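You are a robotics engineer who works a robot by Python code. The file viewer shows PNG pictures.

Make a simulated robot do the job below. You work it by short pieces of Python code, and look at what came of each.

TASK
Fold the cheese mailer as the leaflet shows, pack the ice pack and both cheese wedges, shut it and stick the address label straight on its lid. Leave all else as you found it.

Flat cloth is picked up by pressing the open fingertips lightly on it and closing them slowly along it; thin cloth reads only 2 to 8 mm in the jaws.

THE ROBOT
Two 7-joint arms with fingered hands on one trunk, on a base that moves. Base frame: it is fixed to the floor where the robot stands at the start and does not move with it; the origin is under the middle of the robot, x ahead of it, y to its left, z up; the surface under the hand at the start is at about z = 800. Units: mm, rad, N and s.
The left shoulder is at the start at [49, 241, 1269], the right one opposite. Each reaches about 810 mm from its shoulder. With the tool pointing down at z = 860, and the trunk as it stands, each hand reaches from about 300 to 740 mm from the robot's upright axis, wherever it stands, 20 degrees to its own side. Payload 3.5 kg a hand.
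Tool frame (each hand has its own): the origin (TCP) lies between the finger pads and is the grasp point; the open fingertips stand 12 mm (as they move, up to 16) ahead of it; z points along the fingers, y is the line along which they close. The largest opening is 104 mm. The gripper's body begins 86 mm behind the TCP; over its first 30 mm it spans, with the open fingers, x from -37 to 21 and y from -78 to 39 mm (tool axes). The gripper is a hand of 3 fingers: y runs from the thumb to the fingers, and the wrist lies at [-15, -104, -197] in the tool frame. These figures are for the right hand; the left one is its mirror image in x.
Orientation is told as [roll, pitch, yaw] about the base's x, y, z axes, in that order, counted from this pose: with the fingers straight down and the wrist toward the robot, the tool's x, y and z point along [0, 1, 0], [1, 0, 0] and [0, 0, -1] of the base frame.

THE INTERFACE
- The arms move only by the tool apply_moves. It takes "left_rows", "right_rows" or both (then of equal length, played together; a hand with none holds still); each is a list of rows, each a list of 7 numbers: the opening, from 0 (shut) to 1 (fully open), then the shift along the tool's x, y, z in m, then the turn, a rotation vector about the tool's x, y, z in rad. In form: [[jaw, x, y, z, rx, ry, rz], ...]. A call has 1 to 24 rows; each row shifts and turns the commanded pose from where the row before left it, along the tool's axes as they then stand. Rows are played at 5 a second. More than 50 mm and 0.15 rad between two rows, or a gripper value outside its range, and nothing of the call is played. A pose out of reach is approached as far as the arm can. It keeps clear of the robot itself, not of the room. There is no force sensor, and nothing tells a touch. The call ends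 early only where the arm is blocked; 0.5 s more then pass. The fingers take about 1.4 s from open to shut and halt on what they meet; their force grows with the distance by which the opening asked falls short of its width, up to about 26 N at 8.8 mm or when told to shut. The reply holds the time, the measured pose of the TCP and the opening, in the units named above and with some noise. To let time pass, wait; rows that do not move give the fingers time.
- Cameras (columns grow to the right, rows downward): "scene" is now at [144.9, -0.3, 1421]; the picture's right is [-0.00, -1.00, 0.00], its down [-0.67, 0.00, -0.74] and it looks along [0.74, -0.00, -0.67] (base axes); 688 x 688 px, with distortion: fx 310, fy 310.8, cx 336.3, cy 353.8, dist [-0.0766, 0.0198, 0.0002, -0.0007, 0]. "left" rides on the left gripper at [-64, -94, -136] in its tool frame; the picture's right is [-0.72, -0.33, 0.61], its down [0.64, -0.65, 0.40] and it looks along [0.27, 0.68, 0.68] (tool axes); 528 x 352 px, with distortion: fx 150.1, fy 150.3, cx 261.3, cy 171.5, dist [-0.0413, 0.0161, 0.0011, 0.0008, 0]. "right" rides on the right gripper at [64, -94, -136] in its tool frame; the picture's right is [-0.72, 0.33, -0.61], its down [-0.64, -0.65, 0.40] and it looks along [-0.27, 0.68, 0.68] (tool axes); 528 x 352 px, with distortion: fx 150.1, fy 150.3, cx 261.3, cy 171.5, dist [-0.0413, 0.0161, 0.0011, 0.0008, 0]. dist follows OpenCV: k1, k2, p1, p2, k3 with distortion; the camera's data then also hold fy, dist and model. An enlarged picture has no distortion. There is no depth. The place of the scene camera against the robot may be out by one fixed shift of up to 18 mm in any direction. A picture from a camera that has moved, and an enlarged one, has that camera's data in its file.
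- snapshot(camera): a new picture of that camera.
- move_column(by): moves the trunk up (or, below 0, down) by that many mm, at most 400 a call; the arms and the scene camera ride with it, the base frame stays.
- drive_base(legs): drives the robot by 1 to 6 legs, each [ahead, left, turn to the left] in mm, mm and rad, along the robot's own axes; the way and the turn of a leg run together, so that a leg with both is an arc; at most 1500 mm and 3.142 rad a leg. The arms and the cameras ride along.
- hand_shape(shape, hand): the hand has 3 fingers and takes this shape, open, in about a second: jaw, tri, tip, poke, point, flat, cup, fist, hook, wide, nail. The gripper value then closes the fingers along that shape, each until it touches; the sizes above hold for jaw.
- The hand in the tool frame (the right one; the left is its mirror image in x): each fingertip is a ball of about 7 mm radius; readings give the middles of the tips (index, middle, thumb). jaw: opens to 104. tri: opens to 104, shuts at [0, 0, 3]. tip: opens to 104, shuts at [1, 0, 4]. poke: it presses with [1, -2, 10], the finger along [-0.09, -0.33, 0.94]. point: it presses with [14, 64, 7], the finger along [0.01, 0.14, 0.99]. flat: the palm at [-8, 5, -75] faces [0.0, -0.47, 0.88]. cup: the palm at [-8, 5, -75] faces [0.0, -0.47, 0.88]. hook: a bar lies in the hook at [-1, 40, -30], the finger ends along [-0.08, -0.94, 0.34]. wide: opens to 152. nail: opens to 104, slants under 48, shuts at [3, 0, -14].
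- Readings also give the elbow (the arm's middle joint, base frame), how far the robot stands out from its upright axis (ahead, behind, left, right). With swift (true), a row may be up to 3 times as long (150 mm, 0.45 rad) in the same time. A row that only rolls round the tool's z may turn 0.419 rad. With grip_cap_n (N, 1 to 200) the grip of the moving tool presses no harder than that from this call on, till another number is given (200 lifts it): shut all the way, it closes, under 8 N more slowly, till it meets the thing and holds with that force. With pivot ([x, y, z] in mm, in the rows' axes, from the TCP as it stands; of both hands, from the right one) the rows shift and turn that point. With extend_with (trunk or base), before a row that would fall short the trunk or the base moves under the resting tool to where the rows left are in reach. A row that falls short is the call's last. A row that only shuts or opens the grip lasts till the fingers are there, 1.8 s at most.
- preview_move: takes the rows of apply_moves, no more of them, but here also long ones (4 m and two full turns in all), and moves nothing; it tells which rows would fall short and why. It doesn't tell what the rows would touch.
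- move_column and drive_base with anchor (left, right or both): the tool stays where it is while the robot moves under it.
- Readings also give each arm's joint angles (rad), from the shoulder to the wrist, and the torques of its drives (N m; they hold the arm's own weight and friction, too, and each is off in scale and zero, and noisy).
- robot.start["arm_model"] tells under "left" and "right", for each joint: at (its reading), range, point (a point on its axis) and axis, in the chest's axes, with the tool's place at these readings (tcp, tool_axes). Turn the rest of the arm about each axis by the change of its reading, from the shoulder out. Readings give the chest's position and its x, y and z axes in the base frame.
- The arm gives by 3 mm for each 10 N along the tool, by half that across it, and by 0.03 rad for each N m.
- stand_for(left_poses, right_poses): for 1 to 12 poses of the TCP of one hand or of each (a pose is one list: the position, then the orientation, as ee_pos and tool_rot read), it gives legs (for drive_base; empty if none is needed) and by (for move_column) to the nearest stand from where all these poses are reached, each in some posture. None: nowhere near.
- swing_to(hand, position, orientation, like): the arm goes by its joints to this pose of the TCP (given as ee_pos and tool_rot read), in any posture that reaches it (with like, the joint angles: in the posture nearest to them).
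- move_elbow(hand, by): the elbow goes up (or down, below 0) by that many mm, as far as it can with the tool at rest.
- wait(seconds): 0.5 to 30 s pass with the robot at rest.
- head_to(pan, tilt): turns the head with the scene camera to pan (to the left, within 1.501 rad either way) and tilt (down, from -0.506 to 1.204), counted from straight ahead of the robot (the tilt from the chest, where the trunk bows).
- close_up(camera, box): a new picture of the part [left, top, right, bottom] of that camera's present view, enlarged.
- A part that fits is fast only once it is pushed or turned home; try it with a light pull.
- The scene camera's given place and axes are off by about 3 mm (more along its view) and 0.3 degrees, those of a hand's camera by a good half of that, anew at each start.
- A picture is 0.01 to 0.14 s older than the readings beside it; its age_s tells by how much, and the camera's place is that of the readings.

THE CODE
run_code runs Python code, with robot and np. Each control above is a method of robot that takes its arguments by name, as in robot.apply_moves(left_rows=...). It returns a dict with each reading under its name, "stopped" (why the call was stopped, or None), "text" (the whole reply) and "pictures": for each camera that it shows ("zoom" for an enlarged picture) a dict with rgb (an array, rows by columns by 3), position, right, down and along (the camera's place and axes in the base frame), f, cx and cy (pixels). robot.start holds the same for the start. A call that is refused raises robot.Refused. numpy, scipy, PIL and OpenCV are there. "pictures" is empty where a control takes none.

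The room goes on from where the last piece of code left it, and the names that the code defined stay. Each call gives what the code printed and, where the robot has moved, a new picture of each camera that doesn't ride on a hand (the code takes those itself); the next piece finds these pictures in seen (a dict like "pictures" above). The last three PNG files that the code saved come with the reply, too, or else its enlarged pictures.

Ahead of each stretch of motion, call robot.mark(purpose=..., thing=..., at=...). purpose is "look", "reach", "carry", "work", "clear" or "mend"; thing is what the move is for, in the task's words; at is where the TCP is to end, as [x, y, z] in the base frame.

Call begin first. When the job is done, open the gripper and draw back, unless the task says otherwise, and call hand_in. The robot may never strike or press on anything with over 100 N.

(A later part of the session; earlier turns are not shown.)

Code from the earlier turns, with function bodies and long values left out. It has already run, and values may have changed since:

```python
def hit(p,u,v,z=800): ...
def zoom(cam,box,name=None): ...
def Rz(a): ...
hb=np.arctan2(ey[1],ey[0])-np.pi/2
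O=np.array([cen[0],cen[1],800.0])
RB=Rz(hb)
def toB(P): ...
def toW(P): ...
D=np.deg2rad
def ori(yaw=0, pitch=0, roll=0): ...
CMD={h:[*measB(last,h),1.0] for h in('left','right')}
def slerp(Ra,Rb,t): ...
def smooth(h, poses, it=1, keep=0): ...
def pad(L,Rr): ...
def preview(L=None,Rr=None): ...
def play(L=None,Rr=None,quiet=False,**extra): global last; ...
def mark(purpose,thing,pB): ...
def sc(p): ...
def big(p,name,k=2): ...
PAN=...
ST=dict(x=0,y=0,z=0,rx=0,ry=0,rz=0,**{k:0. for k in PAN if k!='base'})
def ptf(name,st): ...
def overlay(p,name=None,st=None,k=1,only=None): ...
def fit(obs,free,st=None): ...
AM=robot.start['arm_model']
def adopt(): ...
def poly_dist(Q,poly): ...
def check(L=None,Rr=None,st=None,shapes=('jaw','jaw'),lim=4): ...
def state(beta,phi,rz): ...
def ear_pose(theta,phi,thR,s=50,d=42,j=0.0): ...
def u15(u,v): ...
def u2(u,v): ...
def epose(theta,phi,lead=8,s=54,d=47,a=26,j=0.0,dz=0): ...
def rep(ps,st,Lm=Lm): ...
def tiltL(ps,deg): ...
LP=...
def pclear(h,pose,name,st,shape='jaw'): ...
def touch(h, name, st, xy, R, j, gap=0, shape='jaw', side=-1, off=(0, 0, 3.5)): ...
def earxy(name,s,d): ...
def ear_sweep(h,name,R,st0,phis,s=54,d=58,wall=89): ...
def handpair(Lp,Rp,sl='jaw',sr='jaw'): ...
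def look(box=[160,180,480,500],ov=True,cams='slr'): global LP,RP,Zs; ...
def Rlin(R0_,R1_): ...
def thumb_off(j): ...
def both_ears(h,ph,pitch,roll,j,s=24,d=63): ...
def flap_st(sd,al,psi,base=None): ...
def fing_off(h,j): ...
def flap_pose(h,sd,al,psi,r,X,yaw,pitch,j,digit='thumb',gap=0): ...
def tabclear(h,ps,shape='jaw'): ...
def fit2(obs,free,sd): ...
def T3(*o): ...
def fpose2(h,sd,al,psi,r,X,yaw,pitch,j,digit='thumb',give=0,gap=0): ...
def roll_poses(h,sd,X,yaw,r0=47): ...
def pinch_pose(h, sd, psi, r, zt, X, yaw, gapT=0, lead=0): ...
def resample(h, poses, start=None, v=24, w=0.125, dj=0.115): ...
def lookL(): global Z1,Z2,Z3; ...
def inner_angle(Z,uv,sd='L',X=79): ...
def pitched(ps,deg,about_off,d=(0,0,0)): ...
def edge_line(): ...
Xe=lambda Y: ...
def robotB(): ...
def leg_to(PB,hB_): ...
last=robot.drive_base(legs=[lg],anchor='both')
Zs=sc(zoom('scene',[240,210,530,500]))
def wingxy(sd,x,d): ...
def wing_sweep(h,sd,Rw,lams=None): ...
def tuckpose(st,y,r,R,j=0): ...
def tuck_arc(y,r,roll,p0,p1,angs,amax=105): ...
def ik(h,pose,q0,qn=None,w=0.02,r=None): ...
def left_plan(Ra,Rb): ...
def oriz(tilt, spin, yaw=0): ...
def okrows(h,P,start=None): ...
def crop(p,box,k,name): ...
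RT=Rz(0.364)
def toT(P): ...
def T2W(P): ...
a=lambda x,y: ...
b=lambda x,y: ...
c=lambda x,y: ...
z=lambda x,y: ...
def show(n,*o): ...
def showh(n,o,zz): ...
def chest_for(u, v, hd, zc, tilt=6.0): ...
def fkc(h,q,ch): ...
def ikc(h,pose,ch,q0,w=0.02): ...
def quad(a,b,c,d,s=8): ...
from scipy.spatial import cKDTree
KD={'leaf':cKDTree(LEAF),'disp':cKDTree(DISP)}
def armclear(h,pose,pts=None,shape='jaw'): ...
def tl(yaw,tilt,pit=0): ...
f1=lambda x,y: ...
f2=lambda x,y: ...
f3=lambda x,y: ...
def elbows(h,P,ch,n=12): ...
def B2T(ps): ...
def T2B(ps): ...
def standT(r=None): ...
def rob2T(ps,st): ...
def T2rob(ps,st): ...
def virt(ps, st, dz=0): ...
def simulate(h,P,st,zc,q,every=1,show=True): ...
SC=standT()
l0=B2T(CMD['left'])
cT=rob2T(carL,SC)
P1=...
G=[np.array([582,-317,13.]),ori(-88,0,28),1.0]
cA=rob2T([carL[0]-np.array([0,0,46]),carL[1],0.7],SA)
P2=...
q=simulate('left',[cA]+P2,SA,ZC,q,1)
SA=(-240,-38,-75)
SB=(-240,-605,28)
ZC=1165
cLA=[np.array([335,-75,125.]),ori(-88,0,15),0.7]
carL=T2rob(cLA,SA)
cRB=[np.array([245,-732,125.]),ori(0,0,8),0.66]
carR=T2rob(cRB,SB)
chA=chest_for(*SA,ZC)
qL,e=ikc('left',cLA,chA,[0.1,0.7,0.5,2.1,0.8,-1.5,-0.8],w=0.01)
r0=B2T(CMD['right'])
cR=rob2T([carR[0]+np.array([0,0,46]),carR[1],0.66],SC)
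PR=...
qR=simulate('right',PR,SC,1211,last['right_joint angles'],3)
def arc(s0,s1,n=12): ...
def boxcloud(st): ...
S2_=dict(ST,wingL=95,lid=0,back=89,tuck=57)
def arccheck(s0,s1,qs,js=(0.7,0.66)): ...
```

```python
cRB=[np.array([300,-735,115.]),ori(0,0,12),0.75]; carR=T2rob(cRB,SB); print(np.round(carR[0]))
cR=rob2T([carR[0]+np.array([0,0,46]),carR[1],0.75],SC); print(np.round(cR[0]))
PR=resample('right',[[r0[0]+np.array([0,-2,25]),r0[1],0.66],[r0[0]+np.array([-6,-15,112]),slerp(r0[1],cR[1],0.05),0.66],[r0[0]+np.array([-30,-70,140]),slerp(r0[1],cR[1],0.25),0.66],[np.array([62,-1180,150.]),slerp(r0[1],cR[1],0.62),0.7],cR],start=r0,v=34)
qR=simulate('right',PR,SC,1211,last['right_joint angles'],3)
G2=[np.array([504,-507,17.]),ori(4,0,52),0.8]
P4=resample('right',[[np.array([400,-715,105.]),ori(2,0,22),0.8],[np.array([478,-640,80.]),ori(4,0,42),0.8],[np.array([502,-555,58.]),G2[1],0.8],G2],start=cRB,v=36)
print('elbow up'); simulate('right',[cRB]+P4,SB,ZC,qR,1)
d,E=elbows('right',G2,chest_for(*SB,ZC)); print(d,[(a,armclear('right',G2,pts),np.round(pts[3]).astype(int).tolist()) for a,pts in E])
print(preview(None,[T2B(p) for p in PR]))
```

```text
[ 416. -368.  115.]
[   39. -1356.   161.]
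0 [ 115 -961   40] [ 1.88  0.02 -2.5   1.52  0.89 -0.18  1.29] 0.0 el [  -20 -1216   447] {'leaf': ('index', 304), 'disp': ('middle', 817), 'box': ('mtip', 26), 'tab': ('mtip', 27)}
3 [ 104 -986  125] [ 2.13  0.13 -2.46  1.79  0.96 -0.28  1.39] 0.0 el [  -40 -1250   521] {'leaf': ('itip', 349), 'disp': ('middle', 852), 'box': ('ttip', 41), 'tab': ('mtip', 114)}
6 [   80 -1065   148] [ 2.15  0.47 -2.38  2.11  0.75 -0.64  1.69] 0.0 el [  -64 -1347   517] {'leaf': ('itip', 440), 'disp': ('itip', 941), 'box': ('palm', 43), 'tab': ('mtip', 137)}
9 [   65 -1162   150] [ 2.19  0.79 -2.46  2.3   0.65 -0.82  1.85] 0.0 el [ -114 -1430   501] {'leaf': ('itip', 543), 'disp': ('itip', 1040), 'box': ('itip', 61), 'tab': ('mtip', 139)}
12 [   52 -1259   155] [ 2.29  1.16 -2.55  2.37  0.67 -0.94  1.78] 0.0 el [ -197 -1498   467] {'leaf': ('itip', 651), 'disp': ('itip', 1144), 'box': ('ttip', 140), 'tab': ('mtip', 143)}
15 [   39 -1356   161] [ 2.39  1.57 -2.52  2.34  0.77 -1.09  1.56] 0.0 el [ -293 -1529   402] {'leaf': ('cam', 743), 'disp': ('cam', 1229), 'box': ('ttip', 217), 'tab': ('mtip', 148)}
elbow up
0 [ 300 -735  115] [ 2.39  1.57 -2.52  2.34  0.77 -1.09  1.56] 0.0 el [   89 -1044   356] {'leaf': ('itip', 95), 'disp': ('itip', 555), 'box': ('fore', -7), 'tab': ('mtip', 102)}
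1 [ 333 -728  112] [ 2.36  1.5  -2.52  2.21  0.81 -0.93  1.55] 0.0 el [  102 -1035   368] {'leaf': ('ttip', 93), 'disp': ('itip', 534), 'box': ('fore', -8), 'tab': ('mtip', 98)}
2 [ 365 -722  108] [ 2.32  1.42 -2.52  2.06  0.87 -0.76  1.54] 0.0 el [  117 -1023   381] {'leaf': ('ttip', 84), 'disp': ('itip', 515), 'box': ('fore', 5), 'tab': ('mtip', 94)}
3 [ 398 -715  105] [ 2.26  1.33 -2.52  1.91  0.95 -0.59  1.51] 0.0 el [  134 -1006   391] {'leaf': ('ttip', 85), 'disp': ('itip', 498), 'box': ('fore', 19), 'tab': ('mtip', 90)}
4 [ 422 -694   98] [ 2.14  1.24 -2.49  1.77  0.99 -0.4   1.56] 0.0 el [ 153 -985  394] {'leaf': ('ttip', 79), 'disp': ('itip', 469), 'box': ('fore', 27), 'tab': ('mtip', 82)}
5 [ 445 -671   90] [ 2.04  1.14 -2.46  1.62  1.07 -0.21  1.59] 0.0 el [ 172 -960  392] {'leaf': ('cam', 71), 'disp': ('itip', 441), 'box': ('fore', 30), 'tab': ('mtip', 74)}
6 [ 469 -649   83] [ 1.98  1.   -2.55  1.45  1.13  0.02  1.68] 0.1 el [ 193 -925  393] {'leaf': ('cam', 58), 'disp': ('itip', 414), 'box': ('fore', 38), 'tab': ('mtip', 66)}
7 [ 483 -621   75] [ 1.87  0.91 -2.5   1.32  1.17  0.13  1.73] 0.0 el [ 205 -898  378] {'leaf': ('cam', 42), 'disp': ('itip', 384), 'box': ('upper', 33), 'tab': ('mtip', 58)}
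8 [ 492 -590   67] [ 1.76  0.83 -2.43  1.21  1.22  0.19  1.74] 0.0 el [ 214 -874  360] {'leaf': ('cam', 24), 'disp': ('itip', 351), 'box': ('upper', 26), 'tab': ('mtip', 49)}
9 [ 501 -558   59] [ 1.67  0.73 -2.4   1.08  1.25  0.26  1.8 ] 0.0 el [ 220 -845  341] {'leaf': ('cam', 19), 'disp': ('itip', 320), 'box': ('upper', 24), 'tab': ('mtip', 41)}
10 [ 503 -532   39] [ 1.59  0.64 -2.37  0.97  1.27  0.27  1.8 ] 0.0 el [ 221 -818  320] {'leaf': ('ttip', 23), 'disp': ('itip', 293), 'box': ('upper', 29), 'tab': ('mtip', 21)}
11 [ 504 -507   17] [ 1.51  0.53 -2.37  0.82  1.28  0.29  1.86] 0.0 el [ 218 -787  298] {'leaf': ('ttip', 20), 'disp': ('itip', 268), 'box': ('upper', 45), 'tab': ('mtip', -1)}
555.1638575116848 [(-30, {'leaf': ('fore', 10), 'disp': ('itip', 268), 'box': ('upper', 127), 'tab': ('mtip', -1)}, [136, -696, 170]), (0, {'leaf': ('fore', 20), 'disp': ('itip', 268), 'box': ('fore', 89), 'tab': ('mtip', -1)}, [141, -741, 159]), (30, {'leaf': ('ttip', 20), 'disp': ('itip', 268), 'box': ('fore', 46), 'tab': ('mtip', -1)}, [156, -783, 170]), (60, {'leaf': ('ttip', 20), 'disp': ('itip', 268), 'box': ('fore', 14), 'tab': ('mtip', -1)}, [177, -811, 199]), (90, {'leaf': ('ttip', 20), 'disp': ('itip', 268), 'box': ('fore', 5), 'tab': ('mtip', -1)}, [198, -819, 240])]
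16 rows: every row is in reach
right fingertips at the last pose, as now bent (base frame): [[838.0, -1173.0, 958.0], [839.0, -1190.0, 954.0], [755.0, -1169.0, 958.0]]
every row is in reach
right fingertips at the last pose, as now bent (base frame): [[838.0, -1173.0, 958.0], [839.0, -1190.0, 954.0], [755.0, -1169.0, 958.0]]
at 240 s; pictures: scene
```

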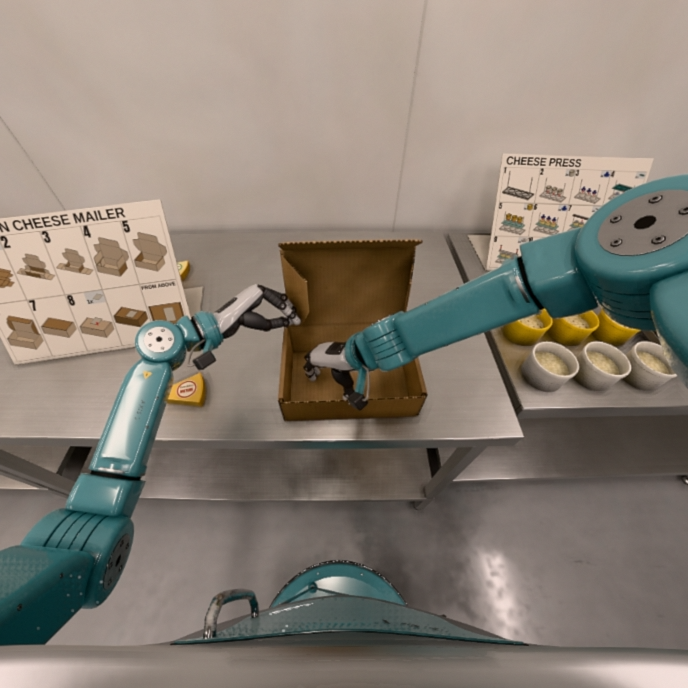

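```python
chB=chest_for(*SB,ZC)
for q0 in ([0.2,0.3,-0.1,2.2,0.2,-1.9,0.3],[0.3,0.45,-0.1,2.2,0.3,-1.8,0.5]):
    qR,e=ikc('right',cRB,chB,q0,w=0.01); print(np.round(qR,2),e)
    simulate('right',[cRB]+P4,SB,ZC,qR,2)
```

```text
[ 0.26  0.31  0.39  2.34  0.33 -1.89  0.41] 0.0
0 [ 300 -735  115] [ 0.26  0.31  0.39  2.34  0.33 -1.89  0.41] 0.0 el [  31 -848   86] {'leaf': ('itip', 95), 'disp': ('itip', 555), 'box': ('fore', -25), 'tab': ('fore', 28)}
2 [ 365 -722  108] [ 0.39  0.31  0.41  2.06  0.4  -1.73  0.36] 0.0 el [  63 -833   98] {'leaf': ('ttip', 84), 'disp': ('itip', 515), 'box': ('fore', -14), 'tab': ('fore', 40)}
4 [ 422 -694   98] [ 0.51  0.29  0.42  1.77  0.47 -1.56  0.3 ] 0.0 el [  89 -812  111] {'leaf': ('ttip', 79), 'disp': ('itip', 469), 'box': ('fore', 9), 'tab': ('fore', 53)}
6 [ 469 -649   83] [ 0.64  0.24  0.45  1.45  0.58 -1.35  0.22] 0.0 el [ 112 -785  127] {'leaf': ('cam', 58), 'disp': ('itip', 414), 'box': ('fore', 40), 'tab': ('mtip', 66)}
8 [ 492 -590   67] [ 0.73  0.16  0.45  1.22  0.62 -1.18  0.16] 0.0 el [ 123 -754  139] {'leaf': ('cam', 24), 'disp': ('itip', 351), 'box': ('fore', 72), 'tab': ('mtip', 49)}
10 [ 503 -532   39] [ 0.81  0.1   0.44  0.97  0.65 -0.98  0.08] 0.0 el [ 131 -728  153] {'leaf': ('ttip', 23), 'disp': ('itip', 293), 'box': ('fore', 100), 'tab': ('mtip', 21)}
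11 [ 504 -507   17] [ 0.85  0.08  0.44  0.82  0.66 -0.87  0.01] 0.0 el [ 136 -718  161] {'leaf': ('fore', 15), 'disp': ('itip', 268), 'box': ('upper', 111), 'tab': ('mtip', -1)}
[ 0.2   0.44  0.33  2.34  0.42 -1.84  0.57] 0.0
0 [ 300 -735  115] [ 0.2   0.44  0.33  2.34  0.42 -1.84  0.57] 0.0 el [  34 -888   98] {'leaf': ('itip', 95), 'disp': ('itip', 555), 'box': ('fore', -38), 'tab': ('fore', 40)}
2 [ 365 -722  108] [ 0.33  0.44  0.34  2.06  0.49 -1.67  0.49] 0.0 el [  63 -871  107] {'leaf': ('ttip', 84), 'disp': ('itip', 515), 'box': ('fore', -33), 'tab': ('fore', 49)}
4 [ 422 -694   98] [ 0.47  0.4   0.33  1.77  0.56 -1.49  0.41] 0.0 el [  90 -845  116] {'leaf': ('ttip', 79), 'disp': ('itip', 469), 'box': ('fore', -14), 'tab': ('fore', 58)}
6 [ 469 -649   83] [ 0.6   0.33  0.34  1.45  0.67 -1.29  0.31] 0.0 el [ 112 -811  128] {'leaf': ('cam', 58), 'disp': ('itip', 414), 'box': ('fore', 17), 'tab': ('mtip', 66)}
8 [ 492 -590   67] [ 0.7   0.24  0.33  1.22  0.71 -1.12  0.24] 0.0 el [ 125 -776  138] {'leaf': ('cam', 24), 'disp': ('itip', 351), 'box': ('fore', 52), 'tab': ('mtip', 49)}
10 [ 503 -532   39] [ 0.79  0.16  0.32  0.97  0.74 -0.94  0.14] 0.0 el [ 133 -744  151] {'leaf': ('ttip', 23), 'disp': ('itip', 293), 'box': ('fore', 85), 'tab': ('mtip', 21)}
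11 [ 504 -507   17] [ 0.83  0.13  0.31  0.82  0.75 -0.83  0.07] 0.0 el [ 138 -730  159] {'leaf': ('fore', 17), 'disp': ('itip', 268), 'box': ('fore', 100), 'tab': ('mtip', -1)}
at 240 s; pictures: none, as the robot has not moved
```

```python
KD['box']=cKDTree(boxcloud(S2_)+np.array([0,-100,0]))
SB=(-240,-650,35); chB=chest_for(*SB,ZC)
cRB=[np.array([330,-745,115.]),ori(0,0,14),0.8]; carR=T2rob(cRB,SB); print(np.round(carR[0]))
G2=[np.array([504,-507,17.]),ori(5,0,54),0.8]
P4=resample('right',[[np.array([420,-715,105.]),ori(2,0,26),0.8],[np.array([482,-640,80.]),ori(4,0,46),0.8],[np.array([502,-555,56.]),G2[1],0.8],G2],start=cRB,v=36)
qR,e=ikc('right',cRB,chB,[0.2,0.35,0.2,2.2,0.3,-1.8,0.4],w=0.01); print(np.round(qR,2),e)
simulate('right',[cRB]+P4,SB,ZC,qR,2)
arccheck(SA,SB,(qL,qR),(0.85,0.8))
SC2=(-376,-1085,0); print(); arccheck(SB,SC2,(qL,qR),(0.85,0.5))
```

```text
[ 412. -405.  115.]
[ 0.22  0.35  0.47  2.31  0.36 -1.85  0.49] 0.0
0 [ 330 -745  115] [ 0.22  0.35  0.47  2.31  0.36 -1.85  0.49] 0.0 el [  58 -877   89] {'leaf': ('ttip', 110), 'disp': ('itip', 551), 'box': ('fore', 39), 'tab': ('fore', 31)}
2 [ 396 -723  108] [ 0.36  0.35  0.49  2.01  0.44 -1.66  0.42] 0.0 el [  87 -857   99] {'leaf': ('ttip', 91), 'disp': ('itip', 506), 'box': ('fore', 60), 'tab': ('fore', 41)}
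4 [ 447 -682   94] [ 0.48  0.3   0.51  1.72  0.54 -1.46  0.36] 0.0 el [ 107 -827  108] {'leaf': ('cam', 84), 'disp': ('itip', 452), 'box': ('fore', 89), 'tab': ('fore', 50)}
6 [ 485 -628   77] [ 0.6   0.24  0.53  1.42  0.65 -1.25  0.26] 0.0 el [ 124 -795  120] {'leaf': ('cam', 56), 'disp': ('itip', 390), 'box': ('fore', 122), 'tab': ('mtip', 59)}
8 [ 500 -562   58] [ 0.7   0.17  0.5   1.19  0.68 -1.07  0.18] 0.0 el [ 133 -761  133] {'leaf': ('cam', 25), 'disp': ('itip', 323), 'box': ('fore', 157), 'tab': ('mtip', 40)}
10 [ 504 -507   17] [ 0.78  0.12  0.48  0.92  0.69 -0.87  0.07] 0.0 el [ 141 -735  147] {'leaf': ('ttip', 20), 'disp': ('itip', 267), 'box': ('upper', 185), 'tab': ('mtip', -1)}
[-240  -38  -75] [{'leaf': ('middle', 86), 'tab': ('fore', 54)}, {}]
[-286  -76  -66] [{'tab': ('fore', 54)}, {}]
[-325 -121  -57] [{'tab': ('fore', 54)}, {}]
[-357 -172  -48] [{'tab': ('itip', 113)}, {}]
[-380 -226  -38] [{'tab': ('itip', 113)}, {}]
[-395 -284  -29] [{'tab': ('itip', 113)}, {}]
[-399 -344  -20] [{'tab': ('itip', 113)}, {}]
[-395 -404  -11] [{}, {'box': ('itip', 97)}]
[-380 -462   -2] [{}, {'box': ('mtip', 58), 'tab': ('mtip', 101)}]
[-357 -516    8] [{}, {'box': ('middle', 71), 'tab': ('mtip', 101)}]
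[-325 -567   17] [{}, {'box': ('palm', 83), 'tab': ('mtip', 101)}]
[-286 -612   26] [{}, {'box': ('fore', 61), 'tab': ('fore', 31)}]
[-240 -650   35] [{}, {'leaf': ('ttip', 110), 'box': ('fore', 39), 'tab': ('fore', 31)}]

[-240 -650   35] [{}, {'leaf': ('ttip', 108), 'box': ('fore', 39), 'tab': ('fore', 31)}]
[-241 -689   32] [{}, {'box': ('fore', -13), 'tab': ('fore', 31)}]
[-244 -727   29] [{}, {'box': ('fore', -42), 'tab': ('fore', 31)}]
[-249 -765   26] [{}, {'box': ('fore', -40), 'tab': ('fore', 31)}]
[-255 -803   23] [{}, {'box': ('flange', -35), 'tab': ('fore', 31)}]
[-264 -841   20] [{}, {'box': ('flange', -31), 'tab': ('fore', 31)}]
[-275 -878   18] [{}, {'box': ('palm', -10), 'tab': ('fore', 65)}]
[-287 -914   15] [{}, {'box': ('thumb', -8), 'tab': ('fore', 89)}]
[-301 -950   12] [{}, {'box': ('ttip', 30), 'tab': ('mtip', 101)}]
[-317 -985    9] [{}, {'box': ('ttip', 76), 'tab': ('mtip', 101)}]
[ -335 -1020     6] [{}, {'tab': ('mtip', 101)}]
[ -355 -1053     3] [{}, {'tab': ('mtip', 101)}]
[ -376 -1085     0] [{}, {'tab': ('mtip', 101)}]
at 240 s; pictures: none, as the robot has not moved
```

```python
def swingsim(h,q0,q1,st,zc,j=0.6,n=10):
    ch=chest_for(*st,zc)
    for t in np.linspace(0,1,n+1):
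        q=np.array(q0)*(1-t)+np.array(q1)*t; p,R,pts=fkc(h,q,ch)
        print(round(t,1),np.round(p).astype(int),'el',np.round(pts[3]).astype(int),{k:v for k,v in armclear(h,[p,R,j],pts).items() if v[1]<150})
KD['box']=cKDTree(boxcloud(S2_))
p0,R0,_=CMD['right']
RU=smooth('right',resample('right',[[p0+np.array([0,-2,28]),R0,0.68],[p0+np.array([-6,-14,112]),ori(46,0,1),0.75],[np.array([-50,-45,165.]),ori(34,0,4),0.8]],v=30),1,0)
q1=simulate('right',[B2T(p) for p in RU],SC,1211,last['right_joint angles'],2)
cR=rob2T([carR[0]+np.array([0,0,46]),carR[1],0.8],SC); print(np.round(cR[0]))
swingsim('right',q1,qR,SC,1211)
l0=CMD['left']; Rp_=oriz(42,45,0)
tp=touch('left','sideL',S2_,(24,129+56),Rp_,0.0,gap=6); print(np.round(tp[0],1))
LA=resample('left',[[l0[0]+np.array([-10,24,0]),l0[1],0],[l0[0]+np.array([-18,52,0]),l0[1],0]],v=14)
LB=resample('left',[[np.array([26,168,110.]),slerp(l0[1],Rp_,0.5),0],[tp[0]+np.array([0,14,14]),Rp_,0],tp],start=LA[-1],v=20)
LC=resample('left',[[tp[0]+np.array([0,-106,0]),Rp_,0]],start=tp,v=14)
check(LA[2:]+LB,[RU[-1]],S2_,lim=15)
simulate('left',[B2T(p) for p in LA+LB+LC],SC,1211,last['left_joint angles'],3)
print(preview(LA+LB+LC,[CMD['right']]*4+RU)[:100])
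```

```text
0 [ 115 -961   36] [ 1.86  0.02 -2.49  1.51  0.88 -0.19  1.29] 0.0 el [  -20 -1217   442] {'leaf': ('index', 302), 'disp': ('middle', 816), 'box': ('mtip', 22), 'tab': ('mtip', 24)}
2 [ 111 -969   92] [ 2.02  0.08 -2.47  1.67  0.94 -0.23  1.33] 0.0 el [  -29 -1233   491] {'leaf': ('itip', 319), 'disp': ('middle', 827), 'box': ('ttip', 29), 'tab': ('mtip', 81)}
4 [ 105 -999  135] [ 2.15  0.2  -2.45  1.83  0.96 -0.29  1.38] 0.0 el [  -44 -1269   525] {'leaf': ('itip', 359), 'disp': ('itip', 862), 'box': ('ttip', 48), 'tab': ('mtip', 124)}
6 [   95 -1047   165] [ 2.25  0.36 -2.47  1.99  0.97 -0.35  1.44] 0.0 el [  -67 -1318   548] {'leaf': ('itip', 415), 'disp': ('itip', 911), 'box': ('palm', 48), 'tab': ('mtip', 153)}
[   36. -1392.   161.]
0.0 [   95 -1047   165] el [  -67 -1318   548] {'box': ('palm', 48)}
0.1 [  53 -964  170] el [  -44 -1312   500] {'box': ('middle', 69)}
0.2 [  23 -901  201] el [  -32 -1308   450] {'box': ('middle', 88)}
0.3 [  13 -866  251] el [  -28 -1307   399] {'box': ('palm', 115)}
0.4 [  28 -863  303] el [  -35 -1308   349] {'box': ('mtip', 114)}
0.5 [  64 -895  343] el [  -51 -1311   300] {'box': ('mtip', 88)}
0.6 [ 109 -962  356] el [  -76 -1316   254] {'box': ('mtip', 75)}
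0.7 [  145 -1057   336] el [ -111 -1322   212] {'box': ('mtip', 51)}
0.8 [  152 -1170   287] el [ -154 -1330   177] {'box': ('itip', 54)}
0.9 [  117 -1286   222] el [ -205 -1337   151] {}
1.0 [   36 -1392   161] el [ -263 -1345   135] {'tab': ('mtip', 147)}
[ 24.  153.   60.1]
7 rows {'l:itip-sideL': (6.0, 6), 'l:itip-wingL': (8.3, 0), 'l:index-sideL': (8.4, 6), 'l:itip-beL': (9.5, 6), 'l:index-wingL': (11.9, 0), 'l:index-beL': (11.9, 6), 'l:index-topL': (12.9, 6), 'l:itip-inL': (12.9, 6), 'l:mtip-sideL': (14.6, 6), 'l:hands': (136.1, 0)}
0 [ 176 -886  138] [ 0.42  0.26 -0.11  1.55 -1.67  0.9   2.68] 0.0 el [-203 -672  139] {'leaf': ('flange', 208), 'disp': ('flange', 650), 'box': ('index', -5), 'tab': ('fore', 121)}
3 [ 161 -848  138] [ 0.36  0.32 -0.04  1.58 -1.59  0.95  2.65] 0.0 el [-219 -652  140] {'leaf': ('palm', 199), 'disp': ('flange', 634), 'box': ('itip', 24), 'tab': ('fore', 122)}
6 [ 158 -831   90] [ 0.44  0.38 -0.1   1.42 -1.59  1.07  2.47] 0.0 el [-201 -639  152] {'leaf': ('palm', 174), 'disp': ('fore', 605), 'box': ('itip', 24), 'tab': ('ttip', 77)}
9 [ 159 -858   60] [ 0.46  0.32 -0.16  1.36 -1.64  1.04  2.41] 0.0 el [-194 -655  149] {'leaf': ('flange', 172), 'disp': ('fore', 617), 'box': ('itip', -3), 'tab': ('ttip', 47)}
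12 [ 161 -898   60] [ 0.47  0.27 -0.21  1.38 -1.71  0.99  2.46] 0.0 el [-190 -674  145] {'leaf': ('flange', 183), 'disp': ('fore', 644), 'box': ('thumb', -6), 'tab': ('ttip', 47)}
15 [ 163 -938   60] [ 0.48  0.2  -0.27  1.38 -1.79  0.93  2.51] 0.0 el [-185 -694  143] {'leaf': ('flange', 196), 'disp': ('fore', 672), 'box': ('palm', -9), 'tab': ('ttip', 47)}
16 [ 164 -951   60] [ 0.49  0.18 -0.28  1.37 -1.81  0.92  2.52] 0.0 el [-183 -701  143] {'leaf': ('flange', 202), 'disp': ('fore', 682), 'box': ('palm', -9), 'tab': ('ttip', 47)}
17 rows: every row is in reach
left fingertips at the last pose, as now bent (base frame): [[767.0, -756.0, 860.0], [780.0, -744.0, 852.0], [773.0, -748.0, 858.0]]
right fingertips at the last pose, as now bent (base frame): [[755.0, -828.0, 961.0], [771.0, -835.0, 960.0], [716.0, -902.0, 962.0]]
every row is in reach
left fingertips at the last pose, as now bent (base frame): [[767.0, -756.0, 8
at 240 s; pictures: scene
```

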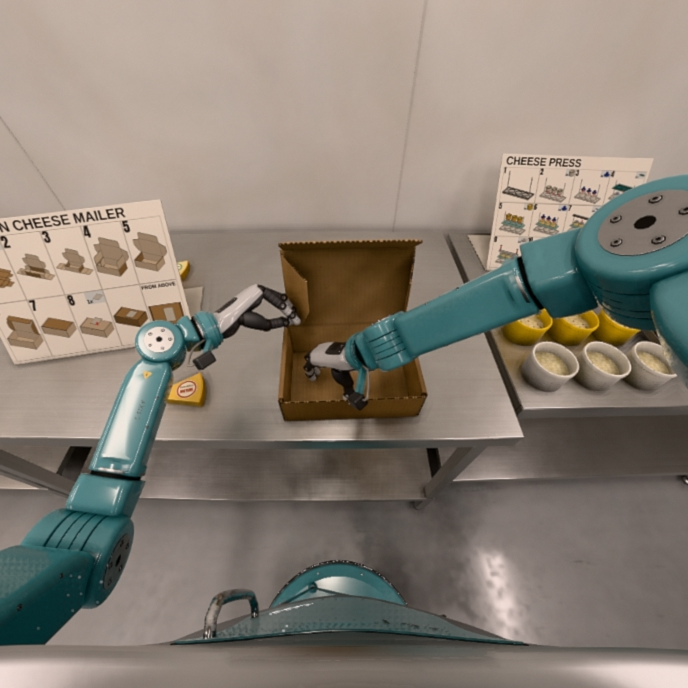

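```python
qL,e=ikc('left',cLA,chA,[0.0,0.7,0.9,2.2,1.0,-1.7,-0.6],w=0.01); print(np.round(qL,2),e,np.round(fkc('left',qL,chA)[2][3]))
cL=rob2T([carL[0]+np.array([0,0,46]),carL[1],0.7],SC); print(np.round(cL[0]))
e0=B2T(LC[-1])
LD=resample('left',[[e0[0]+np.array([-4,25,8]),e0[1],0.1],[np.array([110,-830,130.]),e0[1],0.4],[np.array([40,-700,165.]),Rz(D(20))@e0[1],0.7]],start=e0,v=36)
KD['box']=cKDTree(boxcloud(S2_)+np.array([0,-100,0]))
q1=simulate('left',[B2T(p) for p in LA+LB+LC],SC,1211,last['left_joint angles'],show=False)
q1=simulate('left',LD,SC,1211,q1,2)
swingsim('left',q1,qL,SC,1211)
r0=B2T(CMD['right'])
PR=resample('right',[[r0[0]+np.array([0,-2,25]),r0[1],0.66],[r0[0]+np.array([-6,-15,112]),slerp(r0[1],cR[1],0.05),0.68],[r0[0]+np.array([-30,-70,140]),slerp(r0[1],cR[1],0.25),0.72],[np.array([62,-1190,152.]),slerp(r0[1],cR[1],0.62),0.8],cR],start=r0,v=36)
RU=smooth('right',[T2B(p) for p in PR],1,0)
print(preview(LA+LB,[CMD['right']]*3+RU)[:60]); check(LA+LB,[CMD['right']]*3+RU,S2_,lim=15)
```

```text
[-0.28  0.4   1.44  2.27  1.19 -1.88 -0.86] 0.0 [120. 101. 114.]
[-191. -441.  171.]
0 [ 159 -924   70] [ 0.47  0.24 -0.25  1.43 -1.78  0.96  2.54] 0.0 el [-190 -683  143] {'leaf': ('flange', 198), 'disp': ('fore', 666), 'box': ('itip', 26), 'tab': ('ttip', 54)}
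2 [ 131 -871  103] [ 0.38  0.37 -0.16  1.63 -1.72  1.04  2.63] 0.0 el [-215 -642  145] {'leaf': ('flange', 219), 'disp': ('fore', 652), 'box': ('itip', 81), 'tab': ('ttip', 84)}
4 [ 103 -817  133] [ 0.28  0.49 -0.03  1.79 -1.65  1.09  2.71] 0.0 el [-246 -606  151] {'leaf': ('palm', 229), 'disp': ('fore', 651), 'box': ('itip', 142), 'tab': ('ttip', 110)}
6 [  72 -759  149] [ 0.06  0.55  0.19  1.98 -1.64  1.05  2.8 ] 0.0 el [-304 -584  154] {'leaf': ('mtip', 237), 'disp': ('flange', 677), 'box': ('itip', 205), 'tab': ('ttip', 123)}
8 [  40 -700  165] [-0.14  0.55  0.44  2.1  -1.62  1.05  2.85] 0.0 el [-356 -578  160] {'leaf': ('mtip', 240), 'disp': ('palm', 671), 'box': ('itip', 270), 'tab': ('ttip', 135)}
0.0 [  40 -700  165] el [-356 -578  160] {'tab': ('ttip', 138)}
0.1 [  70 -664  255] el [-361 -579  160] {}
0.2 [  77 -595  336] el [-366 -581  159] {}
0.3 [  61 -504  388] el [-372 -583  159] {}
0.4 [  28 -412  400] el [-378 -586  159] {}
0.5 [ -12 -340  372] el [-384 -588  159] {}
0.6 [ -51 -303  319] el [-390 -591  159] {}
0.7 [ -85 -305  260] el [-397 -594  159] {}
0.8 [-117 -338  212] el [-403 -597  159] {}
0.9 [-151 -388  183] el [-410 -600  159] {}
1.0 [-191 -441  171] el [-417 -604  160] {}
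20 rows: every row is in reach
left fingertips at the last pose, as now bent (base frame): [[724.0, -659.0, 860.0], [736.0, -647.0, 852.0], [730.0, -651.0, 858.0]]
right fingertips at the last pose, as now bent (base frame): [[848.0, -1214.0, 958.0], [846.0, -1230.0, 954.0], [766.0, -1199.0, 958.0]]
every row is in reach
left fingertips at the last pose, as n
20 rows {'l:ttip-wingL': (-7.3, 0), 'l:index-wingL': (-7.3, 0), 'l:middle-wingL': (-7.0, 0), 'r:mtip-base': (-7.0, 0), 'r:itip-base': (-7.0, 0), 'l:mtip-wingL': (-5.8, 0), 'l:thumb-wingL': (-5.4, 0), 'l:itip-wingL': (-5.3, 1), 'r:mtip-table': (-5.1, 0), 'r:ttip-base': (-4.7, 0), 'r:itip-table': (-4.6, 0), 'r:index-base': (-2.1, 0), 'r:middle-base': (-2.1, 0), 'r:ttip-table': (-1.7, 0), 'r:thumb-base': (0.8, 0), 'r:index-table': (0.9, 0), 'r:middle-table': (0.9, 0), 'r:thumb-table': (3.8, 0), 'l:itip-sideL': (6.0, 8), 'l:index-sideL': (8.4, 8), 'l:itip-beL': (9.5, 8), 'l:index-beL': (11.9, 8), 'l:index-topL': (12.9, 8), 'l:itip-inL': (12.9, 8), 'l:mtip-sideL': (14.6, 8), 'l:hands': (55.0, 0)}
at 240 s; pictures: scene
```

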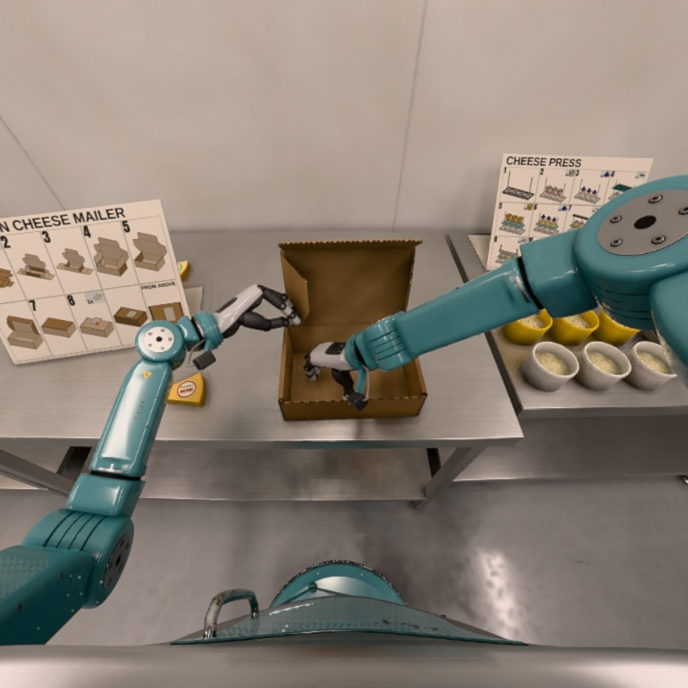

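```python
Lp,Rp2,n=pad(LA+LB,[CMD['right']]*3+RU)
mark('clear','left lid wing and floor of the mailer',RU[-1][0]); play(Lp,Rp2)
ST.update(S2_); look([210,160,500,450],cams='sl'); print(last['right_elbow'])
```

```text
left tcp [ 26.55 152.19  58.6 ] err [ 2.55 -0.77 -1.5 ] rot err deg [ 0.08  0.36 -0.16] gap 0.0 q [ 0.47  0.35 -0.15  1.37 -1.62  1.06  2.41]
right tcp [-127.33 -388.23  160.7 ] err [ 0.38 -1.44 -0.3 ] rot err deg [ 0.21 -0.16  0.22] gap 83.5 q [ 1.97  1.71 -2.05  2.33  0.78 -1.08  1.52]
[516.7, -1462.8, 1188.8]
at 245 s; pictures: scene, s.png, l.png
```

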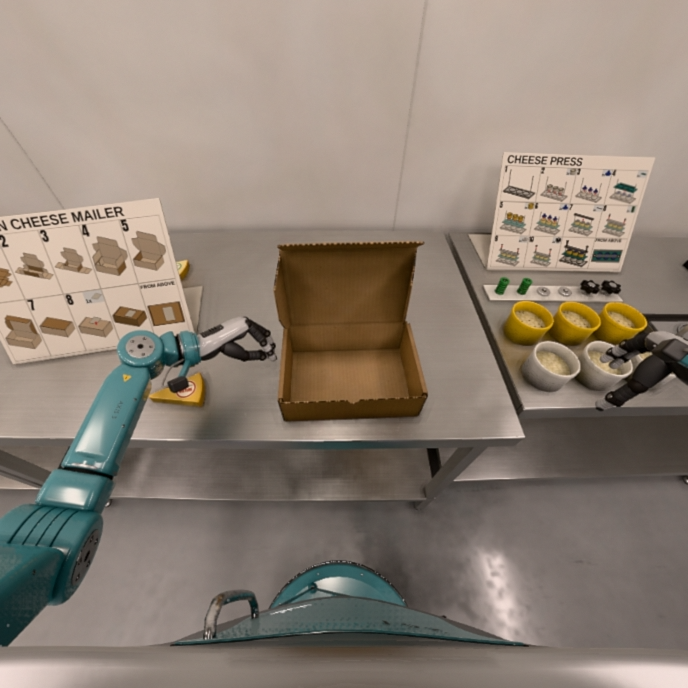

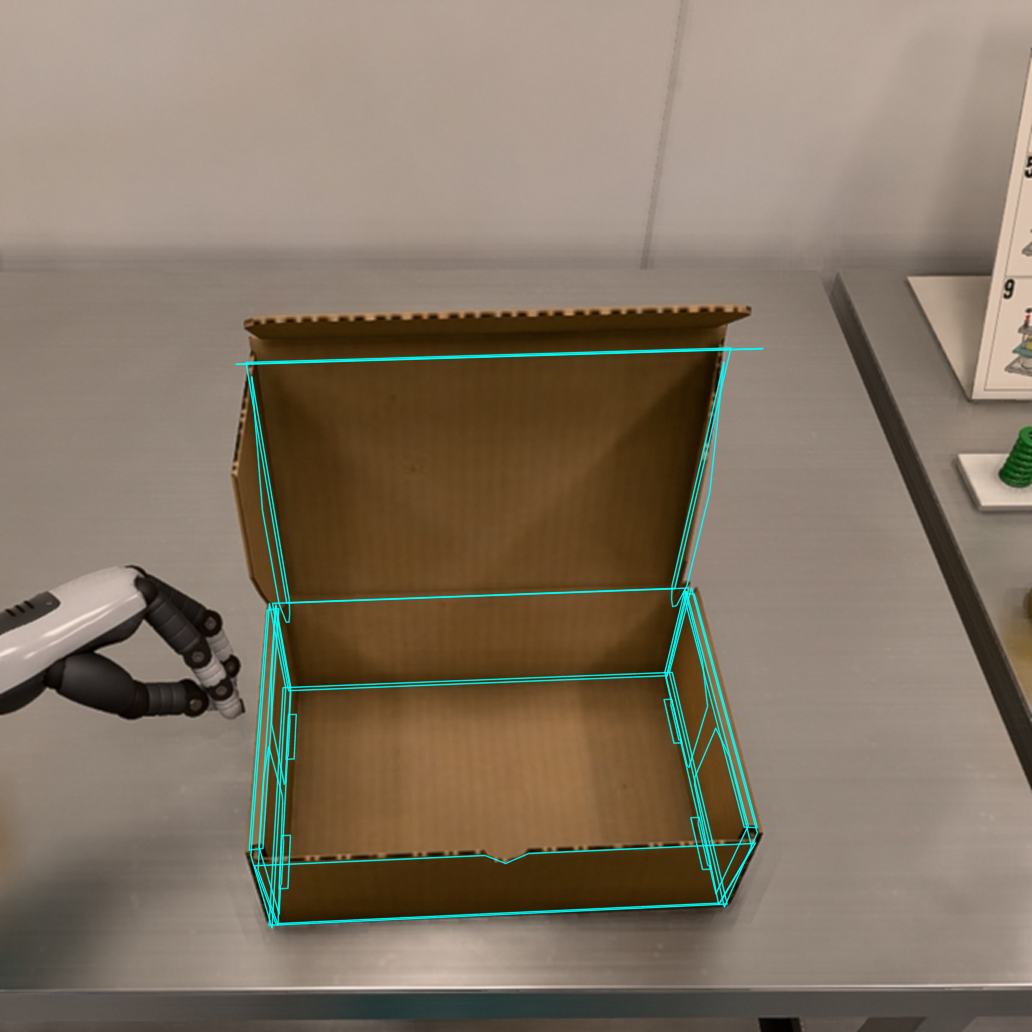

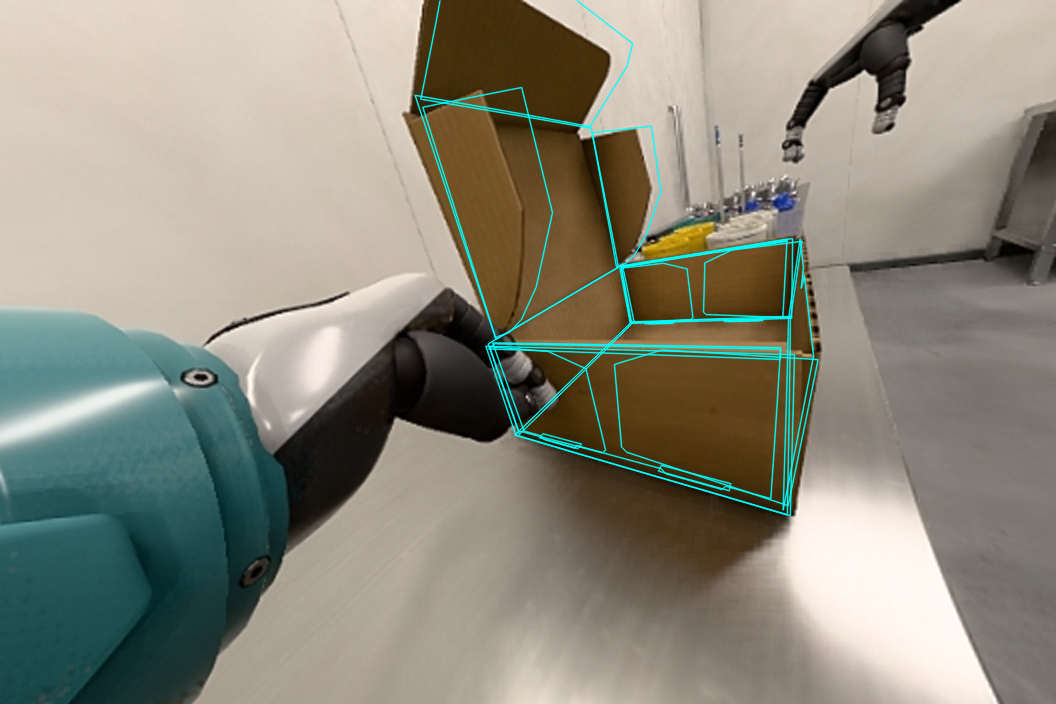

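```python
obs=[(Zs,u15(234,473),'wingL',(300,190)),(LP,u2(481,92),'wingL',(300,190)),(LP,u2(520,210),'wingL',(239,190)),(Zs,u15(252,576),'wingL',(239,190)),(LP,u2(638,130),'wingR',(300,-190)),(Zs,u15(706,452),'wingR',(300,-190)),(LP,u2(404,114),'lid',(331,117)),(Zs,u15(274,926),'base',(-85,129)),(Zs,u15(725,906),'base',(-85,-129)),(LP,u2(609,57),'tuck',(407,-98)),(LP,u2(792,517),'base',(-85,129))]
fit(obs,['lid','tuck','wingL','wingR','x','y','rz'])
overlay(Zs,'s.png',k=1.5); overlay(LP,'l.png',k=2)
```

```text
{'lid': -6.8, 'tuck': 60.0, 'wingL': 84.0, 'wingR': 103.4, 'x': -0.1, 'y': -1.4, 'rz': -0.2} res [0.56 3.35 2.91 1.58 5.75 3.01 0.71 2.31 2.18 1.58 2.49]
at 245 s; pictures: s.png, l.png
```

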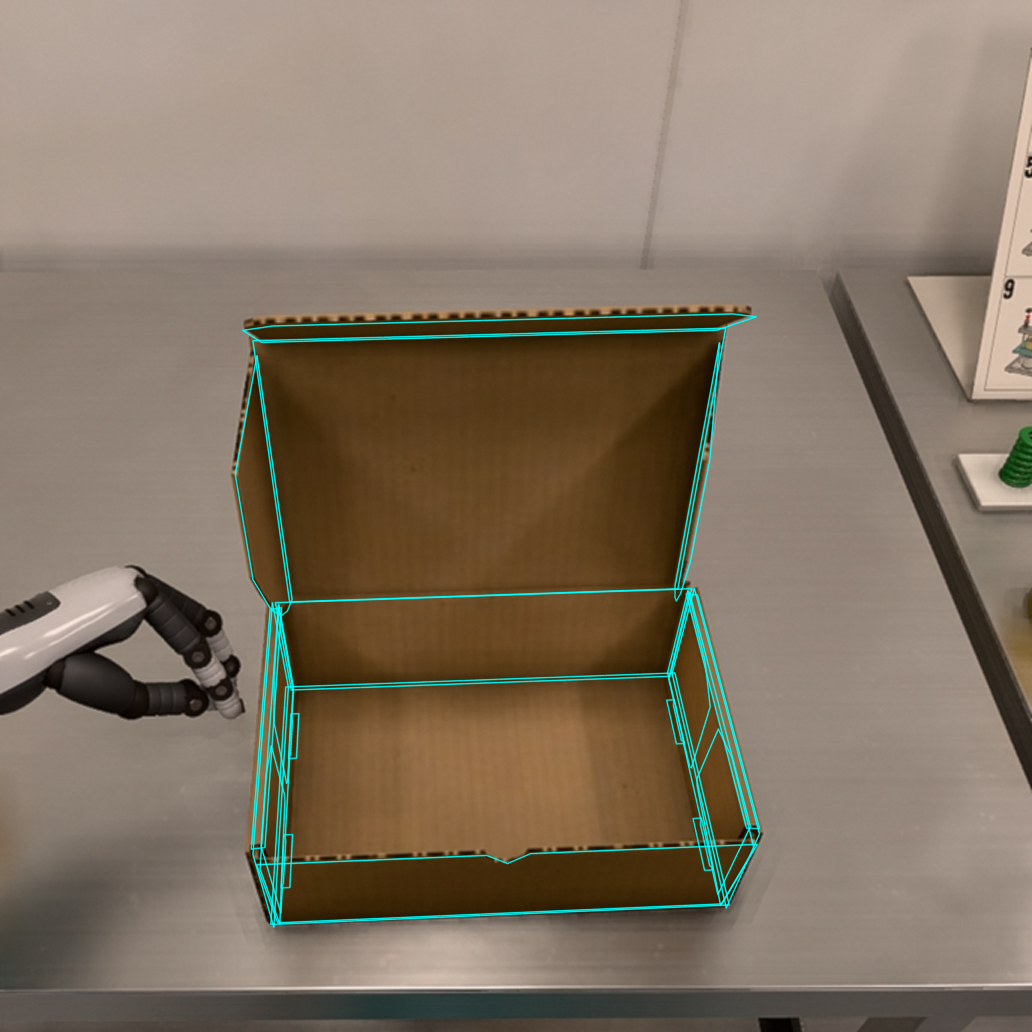

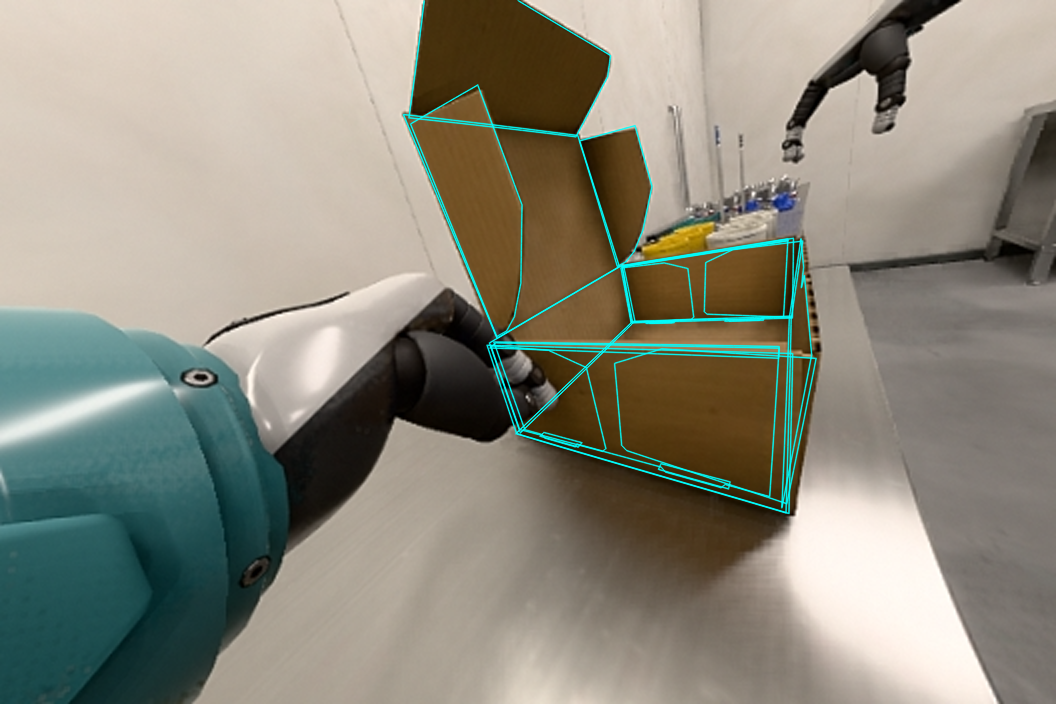

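```python
LDb=[T2B(p) for p in LD]
print(preview(LC+LDb,None)[:40])
mark('work','the mailer, slid aside to make room',LC[-1][0]); play(LC,None,quiet=True)
mark('clear','the mailer',LDb[-1][0]); play(LDb,None)
ST['y']-=100; look([260,160,550,450],cams='s')
```

```text
17 rows: every row is in reach
left fingertips at the last pose, as now bent (base frame): [[565.0, -567.0, 965.0], [572.0, -551.0, 958.0], [568.0, -557.0, 964.0]]
every row is in reach
left fingertips at
left tcp [-83.33 303.52 163.4 ] err [ 3.08 -0.72 -1.6 ] rot err deg [0.09 0.32 0.15] gap 65.7 q [-0.21  0.68  0.39  2.12 -1.56  0.89  2.87]
right tcp [-128.21 -388.72  159.7 ] err [-0.5  -1.93 -1.3 ] rot err deg [ 0.21 -0.16  0.22] gap 83.5 q [ 1.96  1.71 -2.06  2.32  0.77 -1.07  1.53]
at 249 s; pictures: scene, s.png
```

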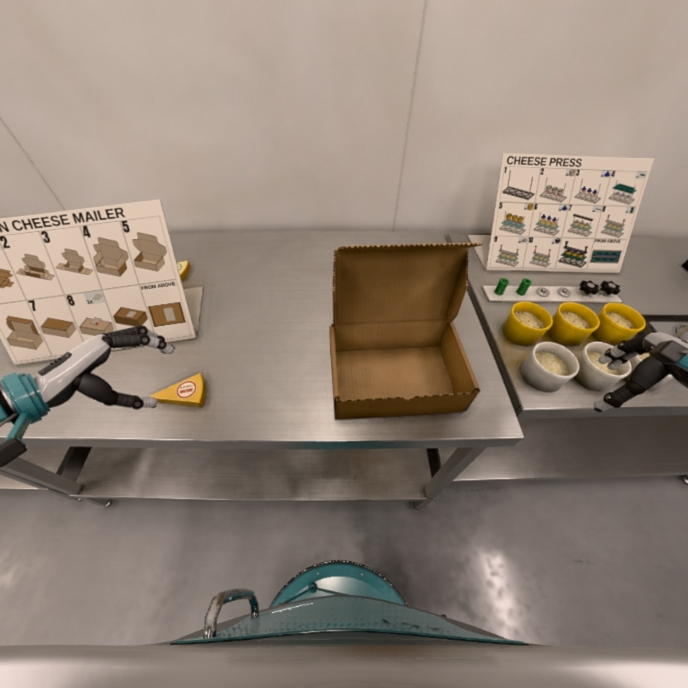

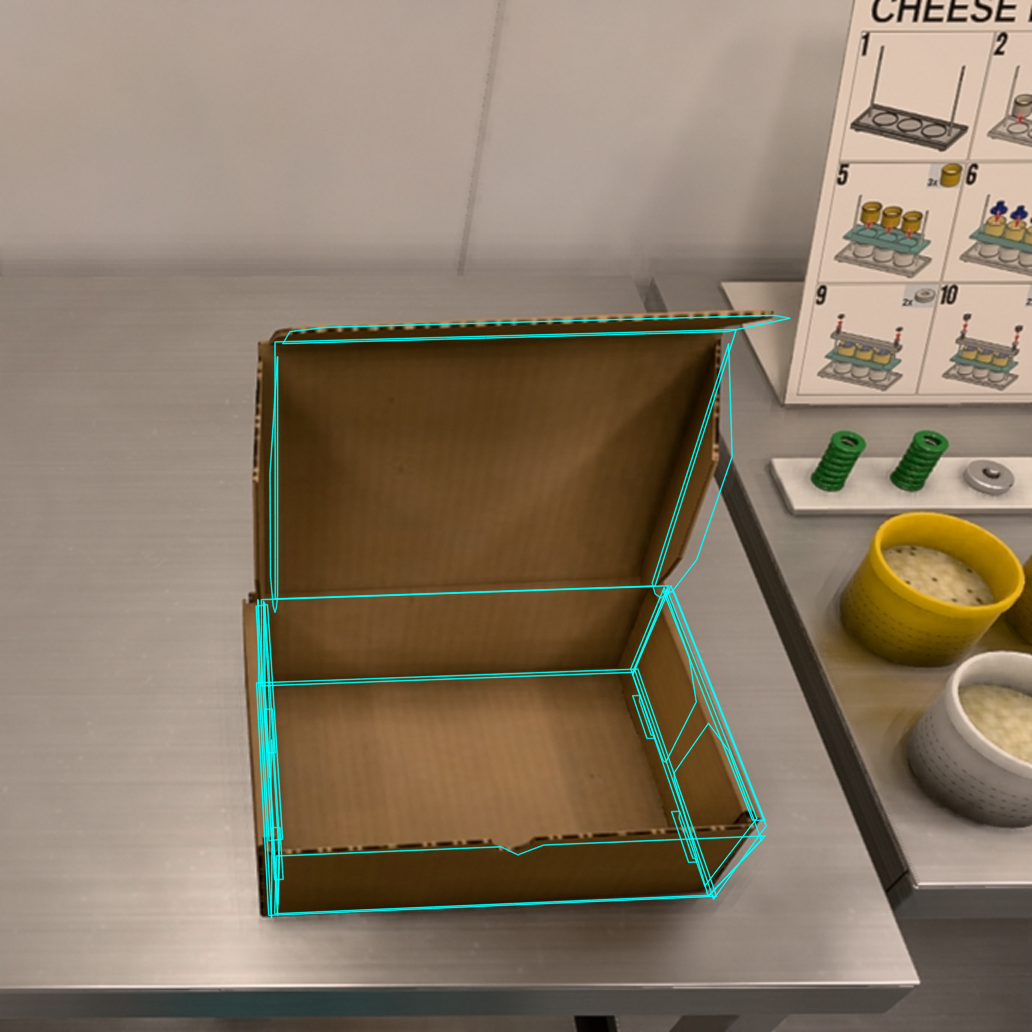

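```python
obs=[(Zs,u15(257,480),'wingL',(300,190)),(Zs,u15(717,459),'wingR',(300,-190)),(Zs,u15(260,343),'lid',(331,117)),(Zs,u15(262,917),'base',(-85,129)),(Zs,u15(710,896),'base',(-85,-129))]
fit(obs,['lid','x','y','rz']); adopt(); print(np.round(toT(O)),np.degrees(hb-0.364))
KD['box']=cKDTree(boxcloud(ST))
Zw=sc(zoom('scene',[130,350,220,440])); big(Zw,'w.png',1.3)
Zr=sc(zoom('scene',[80,270,200,370])); big(Zr,'lf.png',1.4)
```

```text
{'lid': -6.2, 'x': -0.6, 'y': -95.8, 'rz': 0.5} res [0.69 1.15 1.39 1.15 1.49]
[  147. -1095.     0.] 3.525101709747843
at 249 s; pictures: w.png, lf.png
```

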